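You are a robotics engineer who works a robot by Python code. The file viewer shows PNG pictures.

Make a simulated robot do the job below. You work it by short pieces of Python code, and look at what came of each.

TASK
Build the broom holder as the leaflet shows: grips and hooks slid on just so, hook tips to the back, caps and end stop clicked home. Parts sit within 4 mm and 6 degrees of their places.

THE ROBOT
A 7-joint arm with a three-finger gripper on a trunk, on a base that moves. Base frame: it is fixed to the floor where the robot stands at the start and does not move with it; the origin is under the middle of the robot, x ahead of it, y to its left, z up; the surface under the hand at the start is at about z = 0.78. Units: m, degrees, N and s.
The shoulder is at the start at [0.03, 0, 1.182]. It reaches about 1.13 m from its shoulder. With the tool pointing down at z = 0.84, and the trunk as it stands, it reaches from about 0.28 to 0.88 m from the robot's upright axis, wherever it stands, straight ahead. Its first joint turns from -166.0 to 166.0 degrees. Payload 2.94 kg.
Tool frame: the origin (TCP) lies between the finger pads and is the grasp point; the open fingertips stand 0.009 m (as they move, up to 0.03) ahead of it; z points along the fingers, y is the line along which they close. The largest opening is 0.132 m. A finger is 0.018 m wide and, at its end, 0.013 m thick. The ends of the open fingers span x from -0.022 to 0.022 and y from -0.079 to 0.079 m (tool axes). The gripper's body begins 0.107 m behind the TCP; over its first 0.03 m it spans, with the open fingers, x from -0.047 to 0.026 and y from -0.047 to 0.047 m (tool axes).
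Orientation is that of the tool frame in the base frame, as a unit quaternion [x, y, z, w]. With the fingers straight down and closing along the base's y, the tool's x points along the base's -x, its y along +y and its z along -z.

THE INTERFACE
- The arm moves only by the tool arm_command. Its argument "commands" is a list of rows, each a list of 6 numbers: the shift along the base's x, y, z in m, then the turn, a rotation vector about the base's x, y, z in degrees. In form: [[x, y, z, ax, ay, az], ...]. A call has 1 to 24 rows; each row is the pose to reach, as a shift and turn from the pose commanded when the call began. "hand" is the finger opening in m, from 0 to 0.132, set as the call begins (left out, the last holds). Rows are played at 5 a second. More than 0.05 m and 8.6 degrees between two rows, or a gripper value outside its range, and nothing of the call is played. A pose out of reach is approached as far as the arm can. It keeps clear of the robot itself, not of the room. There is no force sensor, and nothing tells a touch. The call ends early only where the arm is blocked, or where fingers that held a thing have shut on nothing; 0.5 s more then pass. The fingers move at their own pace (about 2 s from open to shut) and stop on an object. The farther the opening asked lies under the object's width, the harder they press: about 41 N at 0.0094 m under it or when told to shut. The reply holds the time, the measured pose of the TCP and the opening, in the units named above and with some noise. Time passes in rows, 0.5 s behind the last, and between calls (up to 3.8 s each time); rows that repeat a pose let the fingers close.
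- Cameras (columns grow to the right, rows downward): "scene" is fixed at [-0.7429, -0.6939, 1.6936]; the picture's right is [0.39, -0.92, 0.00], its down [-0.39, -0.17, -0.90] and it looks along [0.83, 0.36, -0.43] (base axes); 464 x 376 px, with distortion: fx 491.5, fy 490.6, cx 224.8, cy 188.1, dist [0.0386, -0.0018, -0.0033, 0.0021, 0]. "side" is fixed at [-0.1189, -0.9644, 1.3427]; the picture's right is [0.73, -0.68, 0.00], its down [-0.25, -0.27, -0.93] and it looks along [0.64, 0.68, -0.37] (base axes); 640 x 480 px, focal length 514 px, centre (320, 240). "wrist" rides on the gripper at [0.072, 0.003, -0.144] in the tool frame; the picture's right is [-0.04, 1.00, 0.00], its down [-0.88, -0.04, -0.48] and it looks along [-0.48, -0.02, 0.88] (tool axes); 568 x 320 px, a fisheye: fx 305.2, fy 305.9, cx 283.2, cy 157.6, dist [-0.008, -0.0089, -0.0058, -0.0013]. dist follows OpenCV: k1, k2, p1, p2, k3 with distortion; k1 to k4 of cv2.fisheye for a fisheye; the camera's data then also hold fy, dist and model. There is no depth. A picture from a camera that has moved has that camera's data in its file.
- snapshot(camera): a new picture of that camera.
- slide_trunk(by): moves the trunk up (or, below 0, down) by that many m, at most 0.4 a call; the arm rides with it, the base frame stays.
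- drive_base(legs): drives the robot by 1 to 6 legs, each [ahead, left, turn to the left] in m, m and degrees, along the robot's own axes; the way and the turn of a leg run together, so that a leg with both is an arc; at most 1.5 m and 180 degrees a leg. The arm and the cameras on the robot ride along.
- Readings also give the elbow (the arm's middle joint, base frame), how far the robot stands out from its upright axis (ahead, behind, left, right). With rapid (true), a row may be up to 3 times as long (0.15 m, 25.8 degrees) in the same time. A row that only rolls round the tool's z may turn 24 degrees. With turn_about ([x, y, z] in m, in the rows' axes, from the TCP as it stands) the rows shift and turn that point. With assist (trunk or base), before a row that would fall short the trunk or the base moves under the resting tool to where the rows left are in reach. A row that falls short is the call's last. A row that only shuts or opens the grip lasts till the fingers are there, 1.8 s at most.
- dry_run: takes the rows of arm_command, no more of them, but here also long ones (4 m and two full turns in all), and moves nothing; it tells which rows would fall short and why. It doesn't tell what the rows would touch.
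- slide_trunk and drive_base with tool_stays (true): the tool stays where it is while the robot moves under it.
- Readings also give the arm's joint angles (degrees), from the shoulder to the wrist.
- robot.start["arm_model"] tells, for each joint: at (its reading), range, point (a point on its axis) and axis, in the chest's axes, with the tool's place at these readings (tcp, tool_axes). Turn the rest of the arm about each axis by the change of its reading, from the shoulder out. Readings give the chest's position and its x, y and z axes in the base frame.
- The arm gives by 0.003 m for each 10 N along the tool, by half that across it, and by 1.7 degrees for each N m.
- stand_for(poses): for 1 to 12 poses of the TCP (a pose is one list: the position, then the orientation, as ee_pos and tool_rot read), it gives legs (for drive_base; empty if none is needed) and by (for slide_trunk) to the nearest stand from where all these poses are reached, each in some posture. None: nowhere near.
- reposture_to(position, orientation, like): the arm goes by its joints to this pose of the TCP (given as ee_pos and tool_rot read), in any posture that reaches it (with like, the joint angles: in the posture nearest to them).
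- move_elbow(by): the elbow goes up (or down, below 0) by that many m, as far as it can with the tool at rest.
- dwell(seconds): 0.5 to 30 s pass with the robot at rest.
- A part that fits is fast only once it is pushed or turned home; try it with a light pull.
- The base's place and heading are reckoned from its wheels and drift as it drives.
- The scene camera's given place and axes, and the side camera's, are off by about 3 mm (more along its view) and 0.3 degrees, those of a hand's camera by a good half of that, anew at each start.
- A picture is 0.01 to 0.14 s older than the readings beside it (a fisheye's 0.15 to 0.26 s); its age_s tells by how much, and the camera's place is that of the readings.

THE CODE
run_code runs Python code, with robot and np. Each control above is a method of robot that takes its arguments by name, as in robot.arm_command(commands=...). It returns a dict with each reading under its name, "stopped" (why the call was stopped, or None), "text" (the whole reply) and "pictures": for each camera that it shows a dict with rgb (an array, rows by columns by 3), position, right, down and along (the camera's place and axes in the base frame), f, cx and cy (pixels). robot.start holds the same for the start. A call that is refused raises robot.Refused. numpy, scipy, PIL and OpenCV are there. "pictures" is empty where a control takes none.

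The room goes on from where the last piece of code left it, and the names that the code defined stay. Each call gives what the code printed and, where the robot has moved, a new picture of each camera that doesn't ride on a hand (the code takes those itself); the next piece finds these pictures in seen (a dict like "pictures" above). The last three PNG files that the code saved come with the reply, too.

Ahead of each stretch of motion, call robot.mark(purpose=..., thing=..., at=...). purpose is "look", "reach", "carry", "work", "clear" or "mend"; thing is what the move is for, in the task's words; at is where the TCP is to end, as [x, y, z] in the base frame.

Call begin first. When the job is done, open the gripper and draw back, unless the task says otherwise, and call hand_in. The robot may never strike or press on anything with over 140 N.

Request:
begin()

```text
The code runs in /workdir/runs/start0.
time_s: 0.0
ee_pos: [0.4456, -0.2211, 1.1323]
tool_rot: [0.0, 1.0, 0.0, -0.001]
finger_gap: 0.1321
joint angles: [28.2, -2.9, 22.7, 104.6, 0.1, 55.5, -28.2]
elbow: [0.1185, -0.0484, 1.602]
trunk travel left (down, up): [-0.246, 0.294]
robot x, y, heading: [0.0007, 0.003, -0.0]
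stands out: [0.51, 0.27, 0.27, 0.31]
chest position: [0.0032, -0.0015, 1.1808]
chest axes: [[1.0, 0.0, -0.0031], [0.0, 1.0, 0.0005], [0.0031, -0.0005, 1.0]]
at 0 s; pictures: scene, side
```

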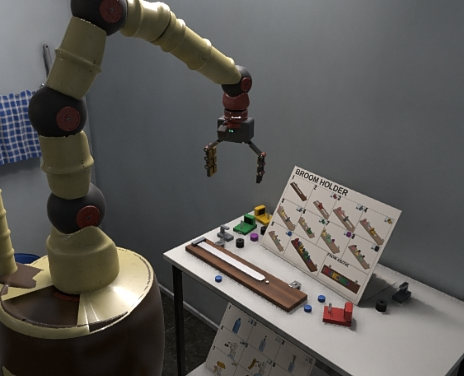

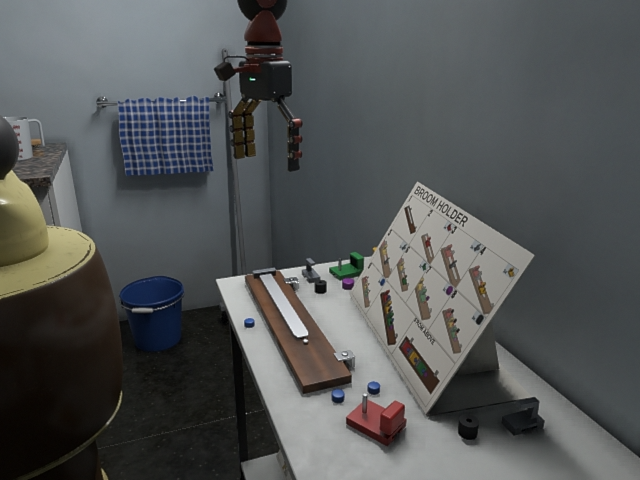

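```python
from PIL import Image
import cv2, json
print({k:v for k,v in robot.start.items() if k not in('pictures',)})
def save(p,name,scale=2,crop=None):
    im=Image.fromarray(p['rgb'] if isinstance(p,dict) else p)
    if crop: im=im.crop(crop)
    im=im.resize((int(im.width*scale),int(im.height*scale)),Image.LANCZOS)
    im.save(name)
P0={}
for c in ['scene','side','wrist']:
    r=robot.snapshot(camera=c); P0[c]=r['pictures'][c]
    print({k:v for k,v in P0[c].items() if k!='rgb'})
save(P0['wrist'],'w.png',2.5)
save(P0['scene'],'sc.png',5,(160,150,440,350))
save(P0['side'],'si.png',4,(210,170,560,460))
```

```text
{'stopped': None, 'text': 'time_s: 0.0\nee_pos: [0.4456, -0.2211, 1.1323]\ntool_rot: [0.0, 1.0, 0.0, -0.001]\nfinger_gap: 0.1321\njoint angles: [28.2, -2.9, 22.7, 104.6, 0.1, 55.5, -28.2]\nelbow: [0.1185, -0.0484, 1.602]\ntrunk travel left (down, up): [-0.246, 0.294]\nrobot x, y, heading: [0.0007, 0.003, -0.0]\nstands out: [0.51, 0.27, 0.27, 0.31]\nchest position: [0.0032, -0.0015, 1.1808]\nchest axes: [[1.0, 0.0, -0.0031], [0.0, 1.0, 0.0005], [0.0031, -0.0005, 1.0]]', 'time_s': 0.0, 'ee_pos': [0.4456, -0.2211, 1.1323], 'tool_rot': [0.0, 1.0, 0.0, -0.001], 'finger_gap': 0.1321, 'joint angles': [28.2, -2.9, 22.7, 104.6, 0.1, 55.5, -28.2], 'elbow': [0.1185, -0.0484, 1.602], 'trunk travel left (down, up)': [-0.246, 0.294], 'robot x, y, heading': [0.0007, 0.003, -0.0], 'stands out': [0.51, 0.27, 0.27, 0.31], 'chest position': [0.0032, -0.0015, 1.1808], 'chest axes': [[1.0, 0.0, -0.0031], [0.0, 1.0, 0.0005], [0.0031, -0.0005, 1.0]], 'arm_model': {'at': [28.19, -2.86, 22.65, 104.55, 0.06, 55.54, -28.22], 'range': [[-164.0, 164.0], [-84.0, 118.0], [-26.0, 95.0], [2.0, 147.0], [-164.0, 164.0], [-115.0, 115.0], [-172.0, 172.0]], 'point': [[0.0269, 0.0005, -0.1768], [0.0264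, 0.0005, 0.0012], [0.0158, 0.0059, 0.2244], [0.1165, -0.0483, 0.4211], [0.2334, -0.1109, 0.3812], [0.4381, -0.2204, 0.2235], [0.4385, -0.2204, 0.1535]], 'axis': [[0.0031, -0.0005, -1.0], [0.4723, 0.8814, 0.0011], [0.4723, 0.8814, 0.0011], [0.4723, 0.8814, 0.0011], [0.7294, -0.3902, -0.5619], [0.4729, 0.8811, 0.0019], [0.0052, -0.0006, -1.0]], 'slides': [False, False, False, False, False, False, False], 'tcp': [0.4395, -0.2206, -0.0445], 'tool_axes': [[-1.0, 0.0, -0.0052], [0.0, 1.0, -0.0006], [0.0052, -0.0006, -1.0]]}}
{'position': array([-0.7429, -0.6939,  1.6936]), 'right': array([ 0.3942, -0.919 ,  0.    ]), 'down': array([-0.3916, -0.168 , -0.9047]), 'along': array([ 0.8314,  0.3566, -0.4261]), 'f': 491.5, 'cx': 224.8, 'cy': 188.1, 'fy': 490.6, 'dist': array([ 0.0386, -0.0018, -0.0033,  0.0021,  0.    ]), 'model': 'radial', 'age_s': 0.104}
{'position': array([-0.1189, -0.9644,  1.3427]), 'right': array([ 0.7292, -0.6843,  0.    ]), 'down': array([-0.253 , -0.2696, -0.9291]), 'along': array([ 0.6358,  0.6776, -0.3697]), 'f': 513.8, 'cx': 320.0, 'cy': 240.0, 'age_s': 0.111}
{'position': array([ 0.3755, -0.2193,  1.277 ]), 'right': array([ 4.390e-02,  9.991e-01, -3.000e-04]), 'down': array([ 0.8793, -0.0385,  0.4746]), 'along': array([ 0.4742, -0.0212, -0.8802]), 'f': 305.2, 'cx': 283.2, 'cy': 157.6, 'fy': 305.9, 'dist': array([-0.008 , -0.0089, -0.0058, -0.0013]), 'model': 'fisheye', 'age_s': 0.215}
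at 0 s; pictures: w.png, sc.png, si.png
```

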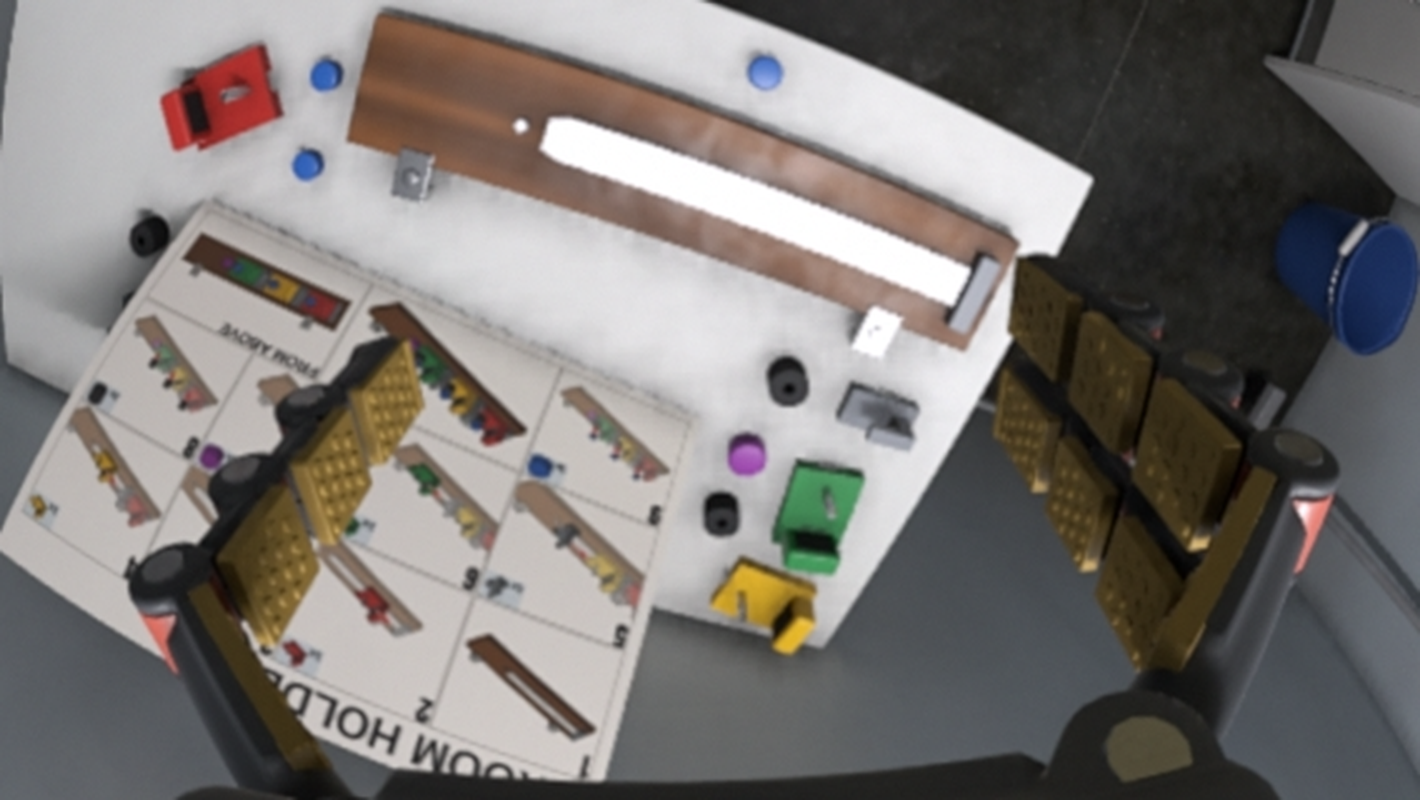

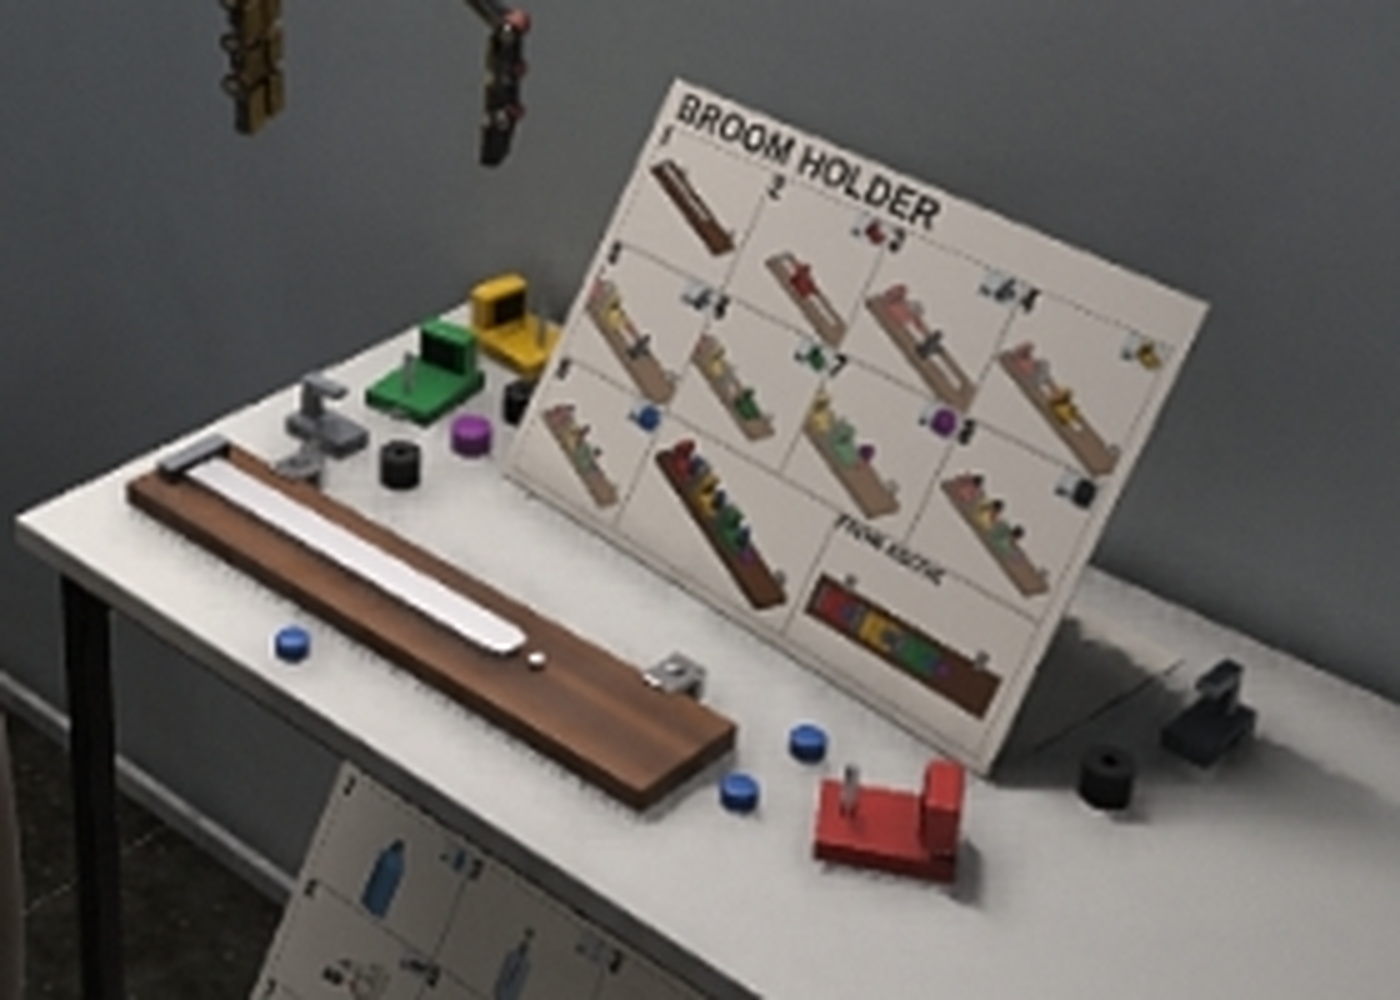

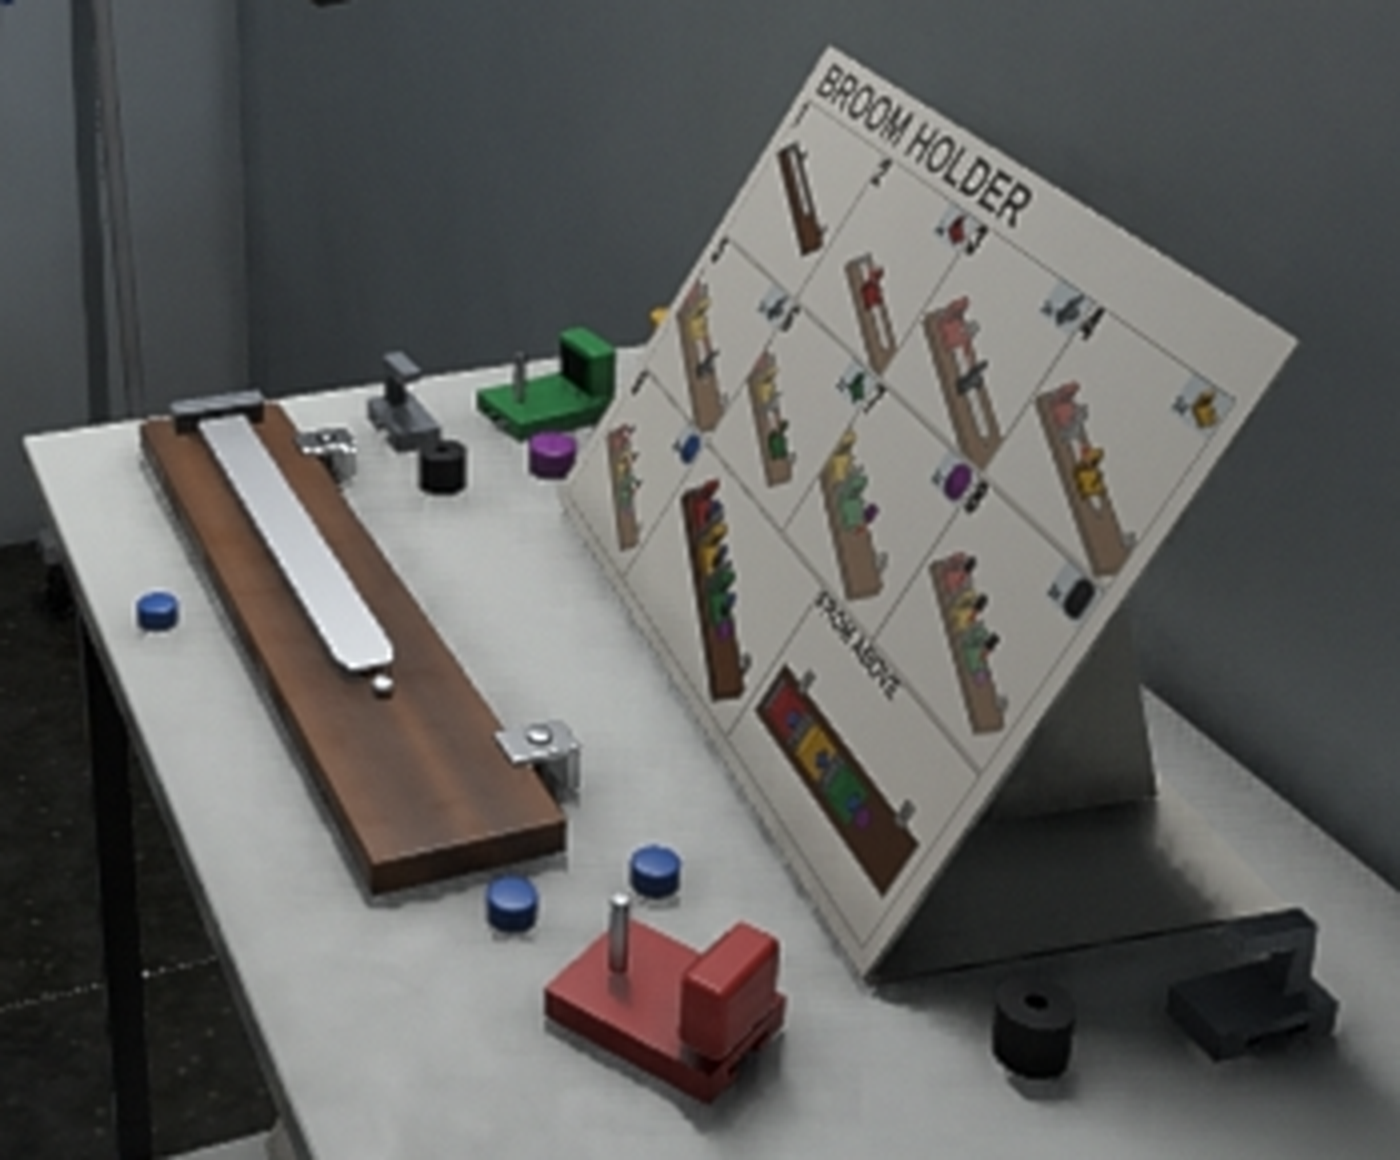

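```python
from scipy.spatial.transform import Rotation as Rot
from scipy.optimize import least_squares
def KD(p):
    K=np.array([[p['f'],0,p['cx']],[0,p.get('fy',p['f']),p['cy']],[0,0,1.]])
    return K,np.array(p.get('dist',np.zeros(5)),float)
def Rcam(p):
    R=np.array([p['right'],p['down'],p['along']],float)
    u,s,vt=np.linalg.svd(R); return u@vt
def proj(p,X):
    X=np.atleast_2d(np.array(X,float)); Xc=(X-p['position'])@Rcam(p).T
    K,D=KD(p)
    if p.get('model')=='fisheye':
        r=np.hypot(Xc[:,0],Xc[:,1]); th=np.arctan2(r,Xc[:,2])
        td=th*(1+D[0]*th**2+D[1]*th**4+D[2]*th**6+D[3]*th**8)
        s=td/np.maximum(r,1e-12)
        return np.c_[K[0,0]*s*Xc[:,0]+K[0,2],K[1,1]*s*Xc[:,1]+K[1,2]]
    uv,_=cv2.projectPoints(Xc.reshape(-1,1,3),np.zeros(3),np.zeros(3),K,D)
    return uv.reshape(-1,2)
def ray(p,uv):
    uv=np.atleast_2d(np.array(uv,float)); K,D=KD(p)
    if p.get('model')=='fisheye':
        x=(uv[:,0]-K[0,2])/K[0,0]; y=(uv[:,1]-K[1,2])/K[1,1]; td=np.hypot(x,y); th=td.copy()
        for i in range(20):
            f=th*(1+D[0]*th**2+D[1]*th**4+D[2]*th**6+D[3]*th**8)-td
            df=1+3*D[0]*th**2+5*D[1]*th**4+7*D[2]*th**6+9*D[3]*th**8
            th-=f/df
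        s=np.sin(th)/np.maximum(td,1e-12); d=np.c_[x*s,y*s,np.cos(th)]
    else:
        n=cv2.undistortPoints(uv.reshape(-1,1,2),K,D).reshape(-1,2); d=np.c_[n,np.ones(len(n))]
    d=d@Rcam(p); return d/np.linalg.norm(d,axis=1)[:,None]
def onz(p,uv,z):
    d=ray(p,uv); t=(z-p['position'][2])/d[:,2]; return p['position']+d*t[:,None]
def tri(obs):
    A=np.zeros((3,3)); b=np.zeros(3)
    for p,uv in obs:
        d=ray(p,uv)[0]; M=np.eye(3)-np.outer(d,d); A+=M; b+=M@p['position']
    X=np.linalg.solve(A,b)
    f=lambda X:np.concatenate([proj(p,X)[0]-np.array(uv) for p,uv in obs])
    s=least_squares(f,X); return s.x,s.fun
def avg(cam,n=8):
    ps=[robot.snapshot(camera=cam)['pictures'][cam] for i in range(n)]
    p=dict(ps[-1]); p['rgbf']=np.mean([q['rgb'].astype(np.float32) for q in ps],0); p['rgb']=np.clip(p['rgbf']+.5,0,255).astype(np.uint8)
    for k in ['position','right','down','along']: p[k]=np.mean([q[k] for q in ps],0)
    return p
import time
t=time.time()
A0={c:avg(c,12) for c in ['scene','side','wrist']}
print(time.time()-t, robot.snapshot(camera='side')['text'])
def view(p,name,crop,scale,gamma=1.0,grid=10,pts=None,lines=None):
    x0,y0,x1,y1=crop
    im=p['rgb'][y0:y1,x0:x1].astype(np.float32)/255
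    im=(np.clip(im,0,1)**gamma*255).astype(np.uint8)
    im=cv2.resize(im,None,fx=scale,fy=scale,interpolation=cv2.INTER_CUBIC)
    T=lambda q:(int(round(((q[0]-x0+.5)*scale-.5)*16)),int(round(((q[1]-y0+.5)*scale-.5)*16)))
    if grid:
        for x in range((x0//grid+1)*grid,x1,grid):
            X=int((x-x0+.5)*scale); cv2.line(im,(X,0),(X,8),(255,255,0),1); cv2.putText(im,str(x),(X-12,20),0,.38,(255,255,0),1)
            for y in range((y0//grid+1)*grid,y1,grid):
                Y=int((y-y0+.5)*scale); cv2.circle(im,(X,Y),1,(0,255,255),-1)
        for y in range((y0//grid+1)*grid,y1,grid):
            Y=int((y-y0+.5)*scale); cv2.line(im,(0,Y),(8,Y),(255,255,0),1); cv2.putText(im,str(y),(10,Y+4),0,.38,(255,255,0),1)
    if pts is not None:
        for q in proj(p,pts): cv2.circle(im,T(q),40,(255,0,255),1,cv2.LINE_AA,4)
    if lines is not None:
        for a,b in lines:
            q=proj(p,np.linspace(a,b,8))
            for i in range(7): cv2.line(im,T(q[i]),T(q[i+1]),(0,255,255),1,cv2.LINE_AA,4)
    if name: Image.fromarray(im).save(name)
    return im
view(A0['scene'],'sc.png',(255,160,410,312),8,grid=0)
view(A0['side'],'si.png',(345,175,540,420),6,grid=0,gamma=.8)
view(A0['wrist'],'w.png',(0,70,290,320),5,grid=0);
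```

```text
7.908269643783569 taken
at 0 s; pictures: sc.png, si.png, w.png
```

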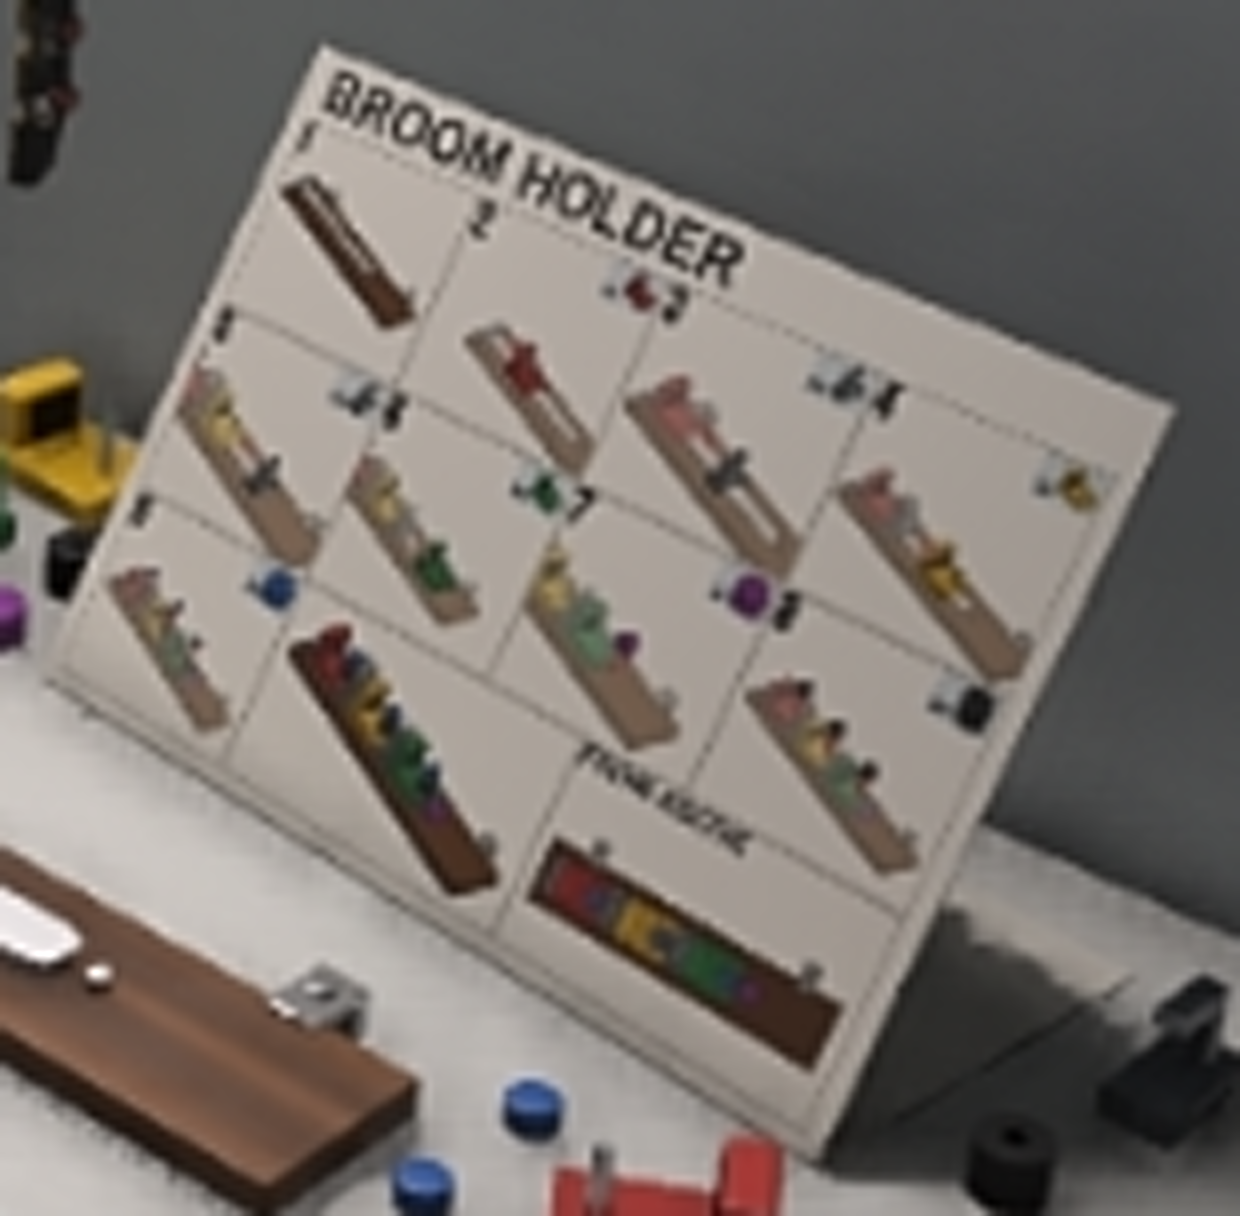

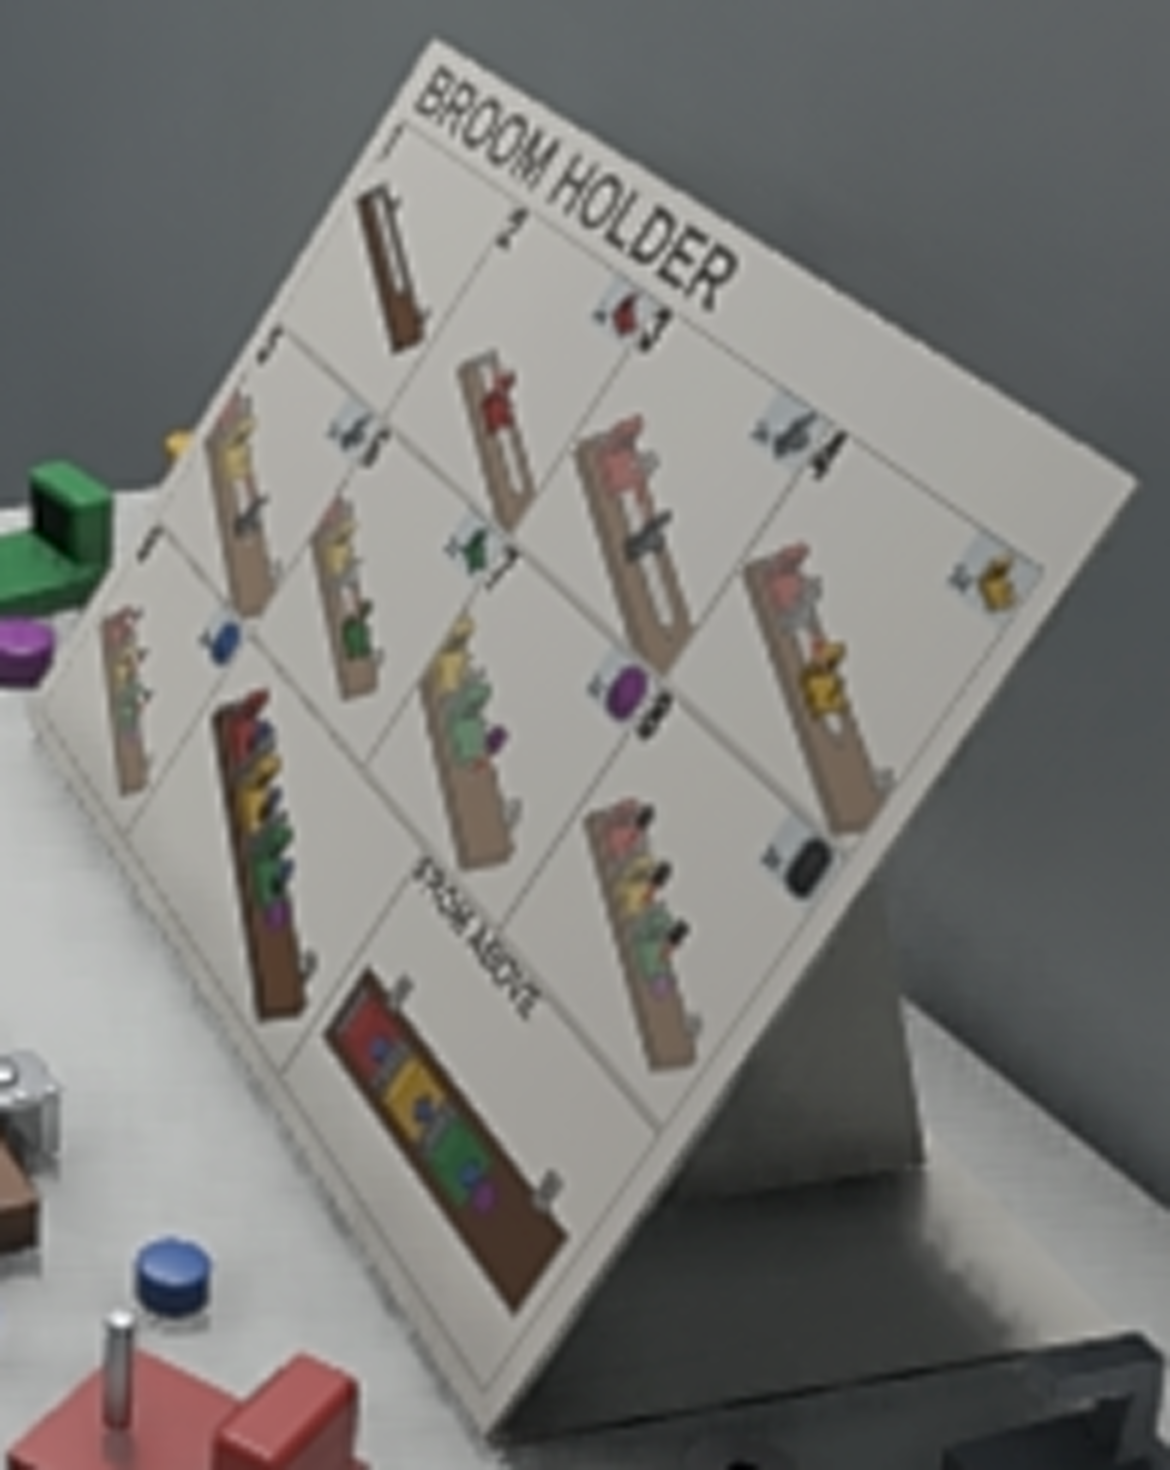

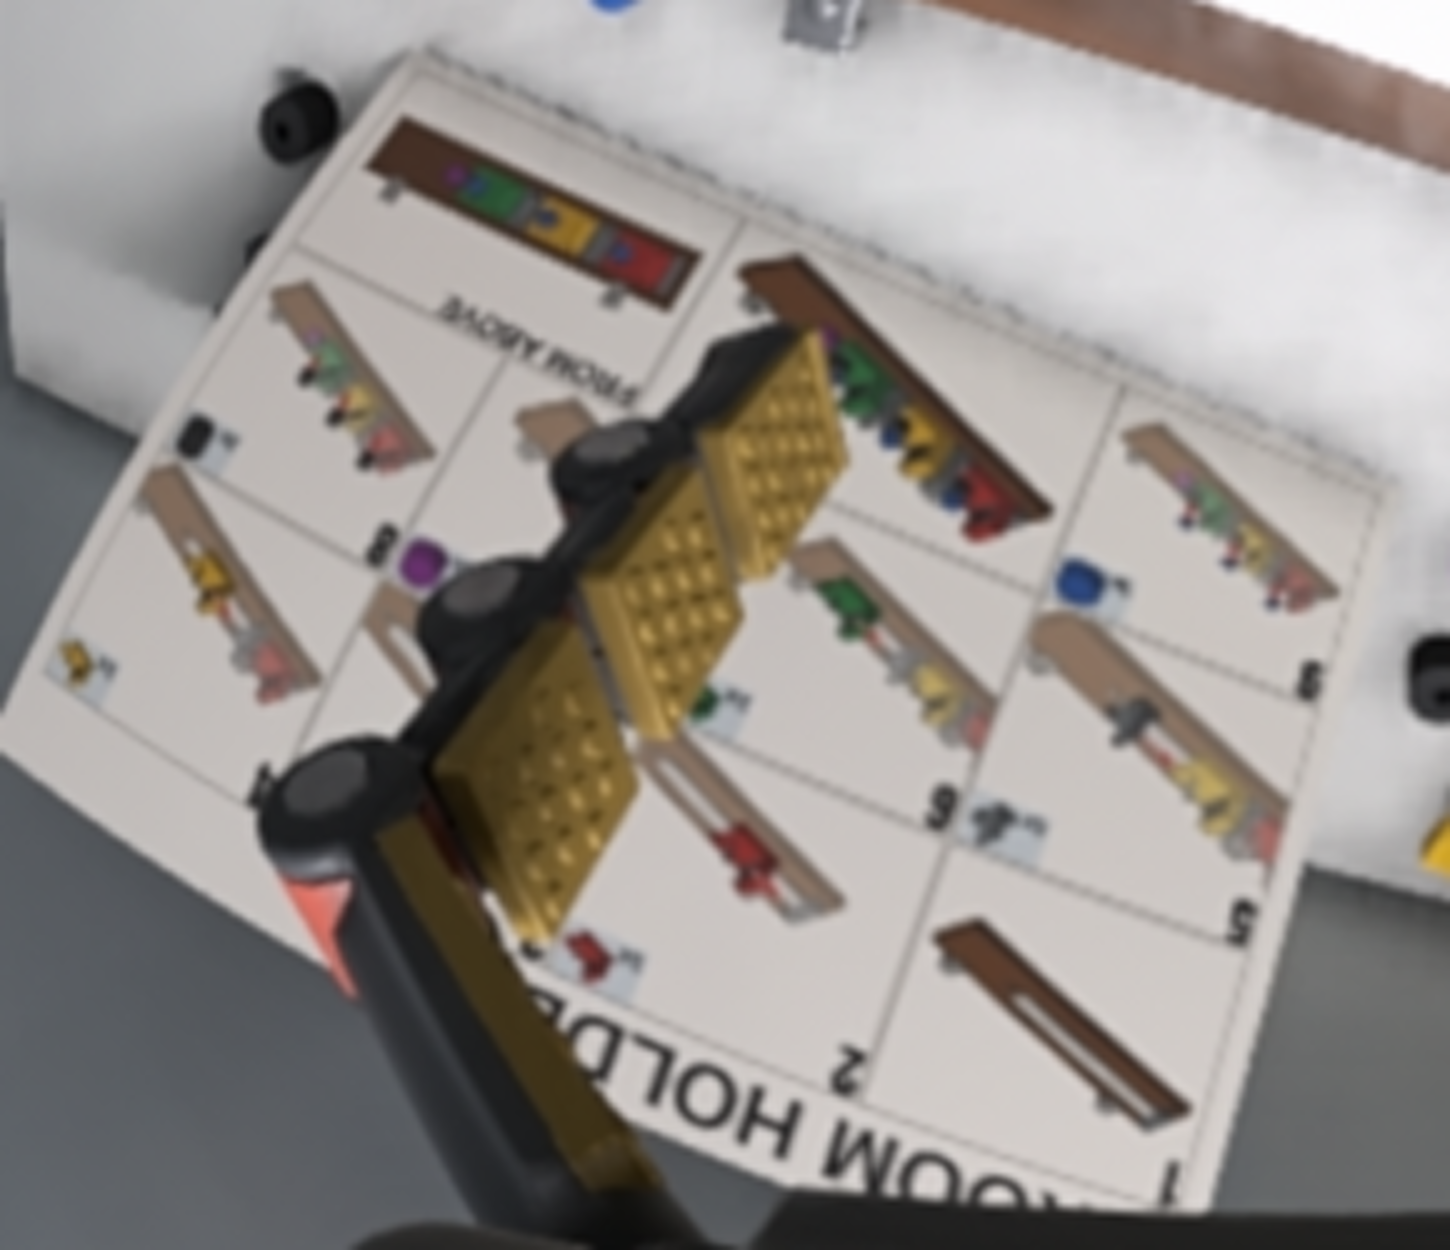

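```python
view(A0['side'],'si.png',(285,320,425,455),9,gamma=.8)
view(A0['wrist'],'w.png',(45,0,245,110),7,gamma=1.0);
view(A0['scene'],'sc.png',(250,265,420,335),8,gamma=.8);
```

```text
at 0 s; pictures: si.png, w.png, sc.png
```

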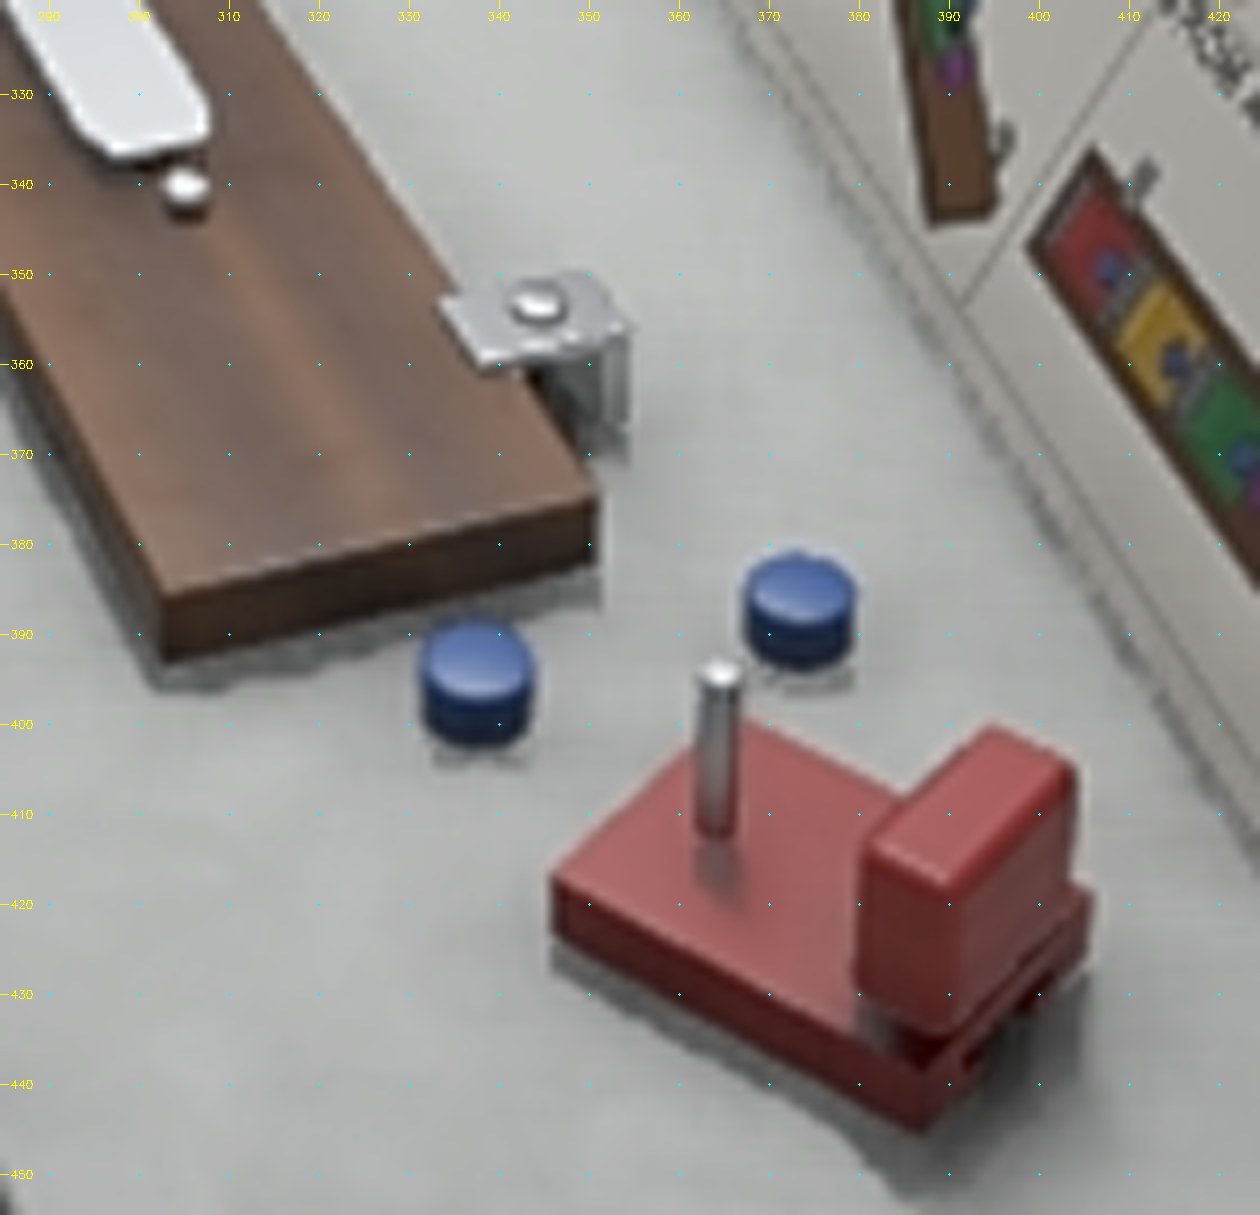

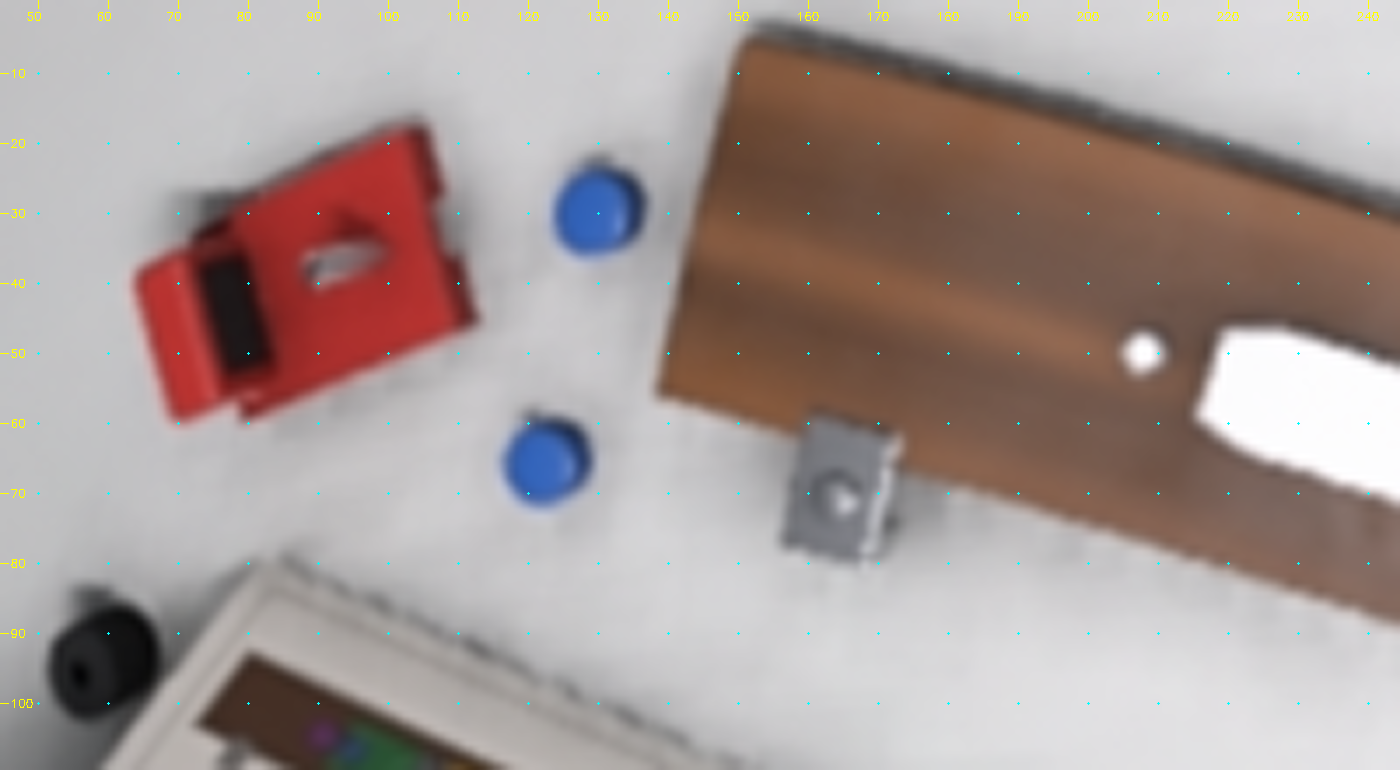

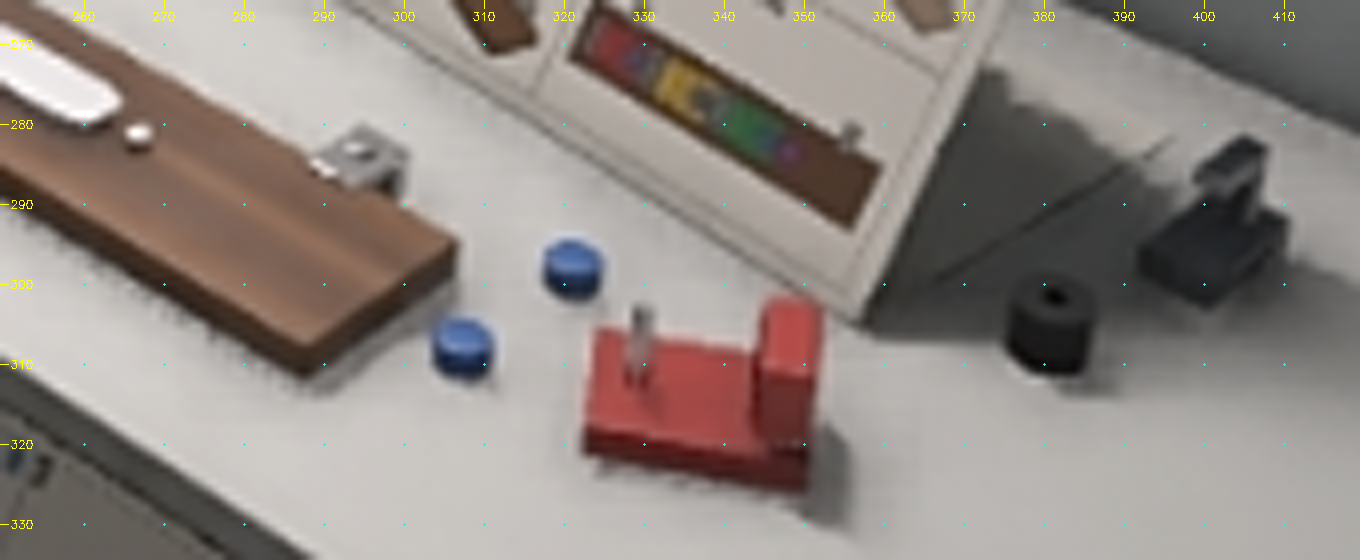

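```python
view(A0['side'],'si.png',(210,240,390,335),8,gamma=.8)
view(A0['wrist'],'w.png',(260,80,440,275),6,gamma=1.0);
view(A0['scene'],'sc.png',(158,195,285,290),11,gamma=.8);
```

```text
at 0 s; pictures: si.png, w.png, sc.png
```

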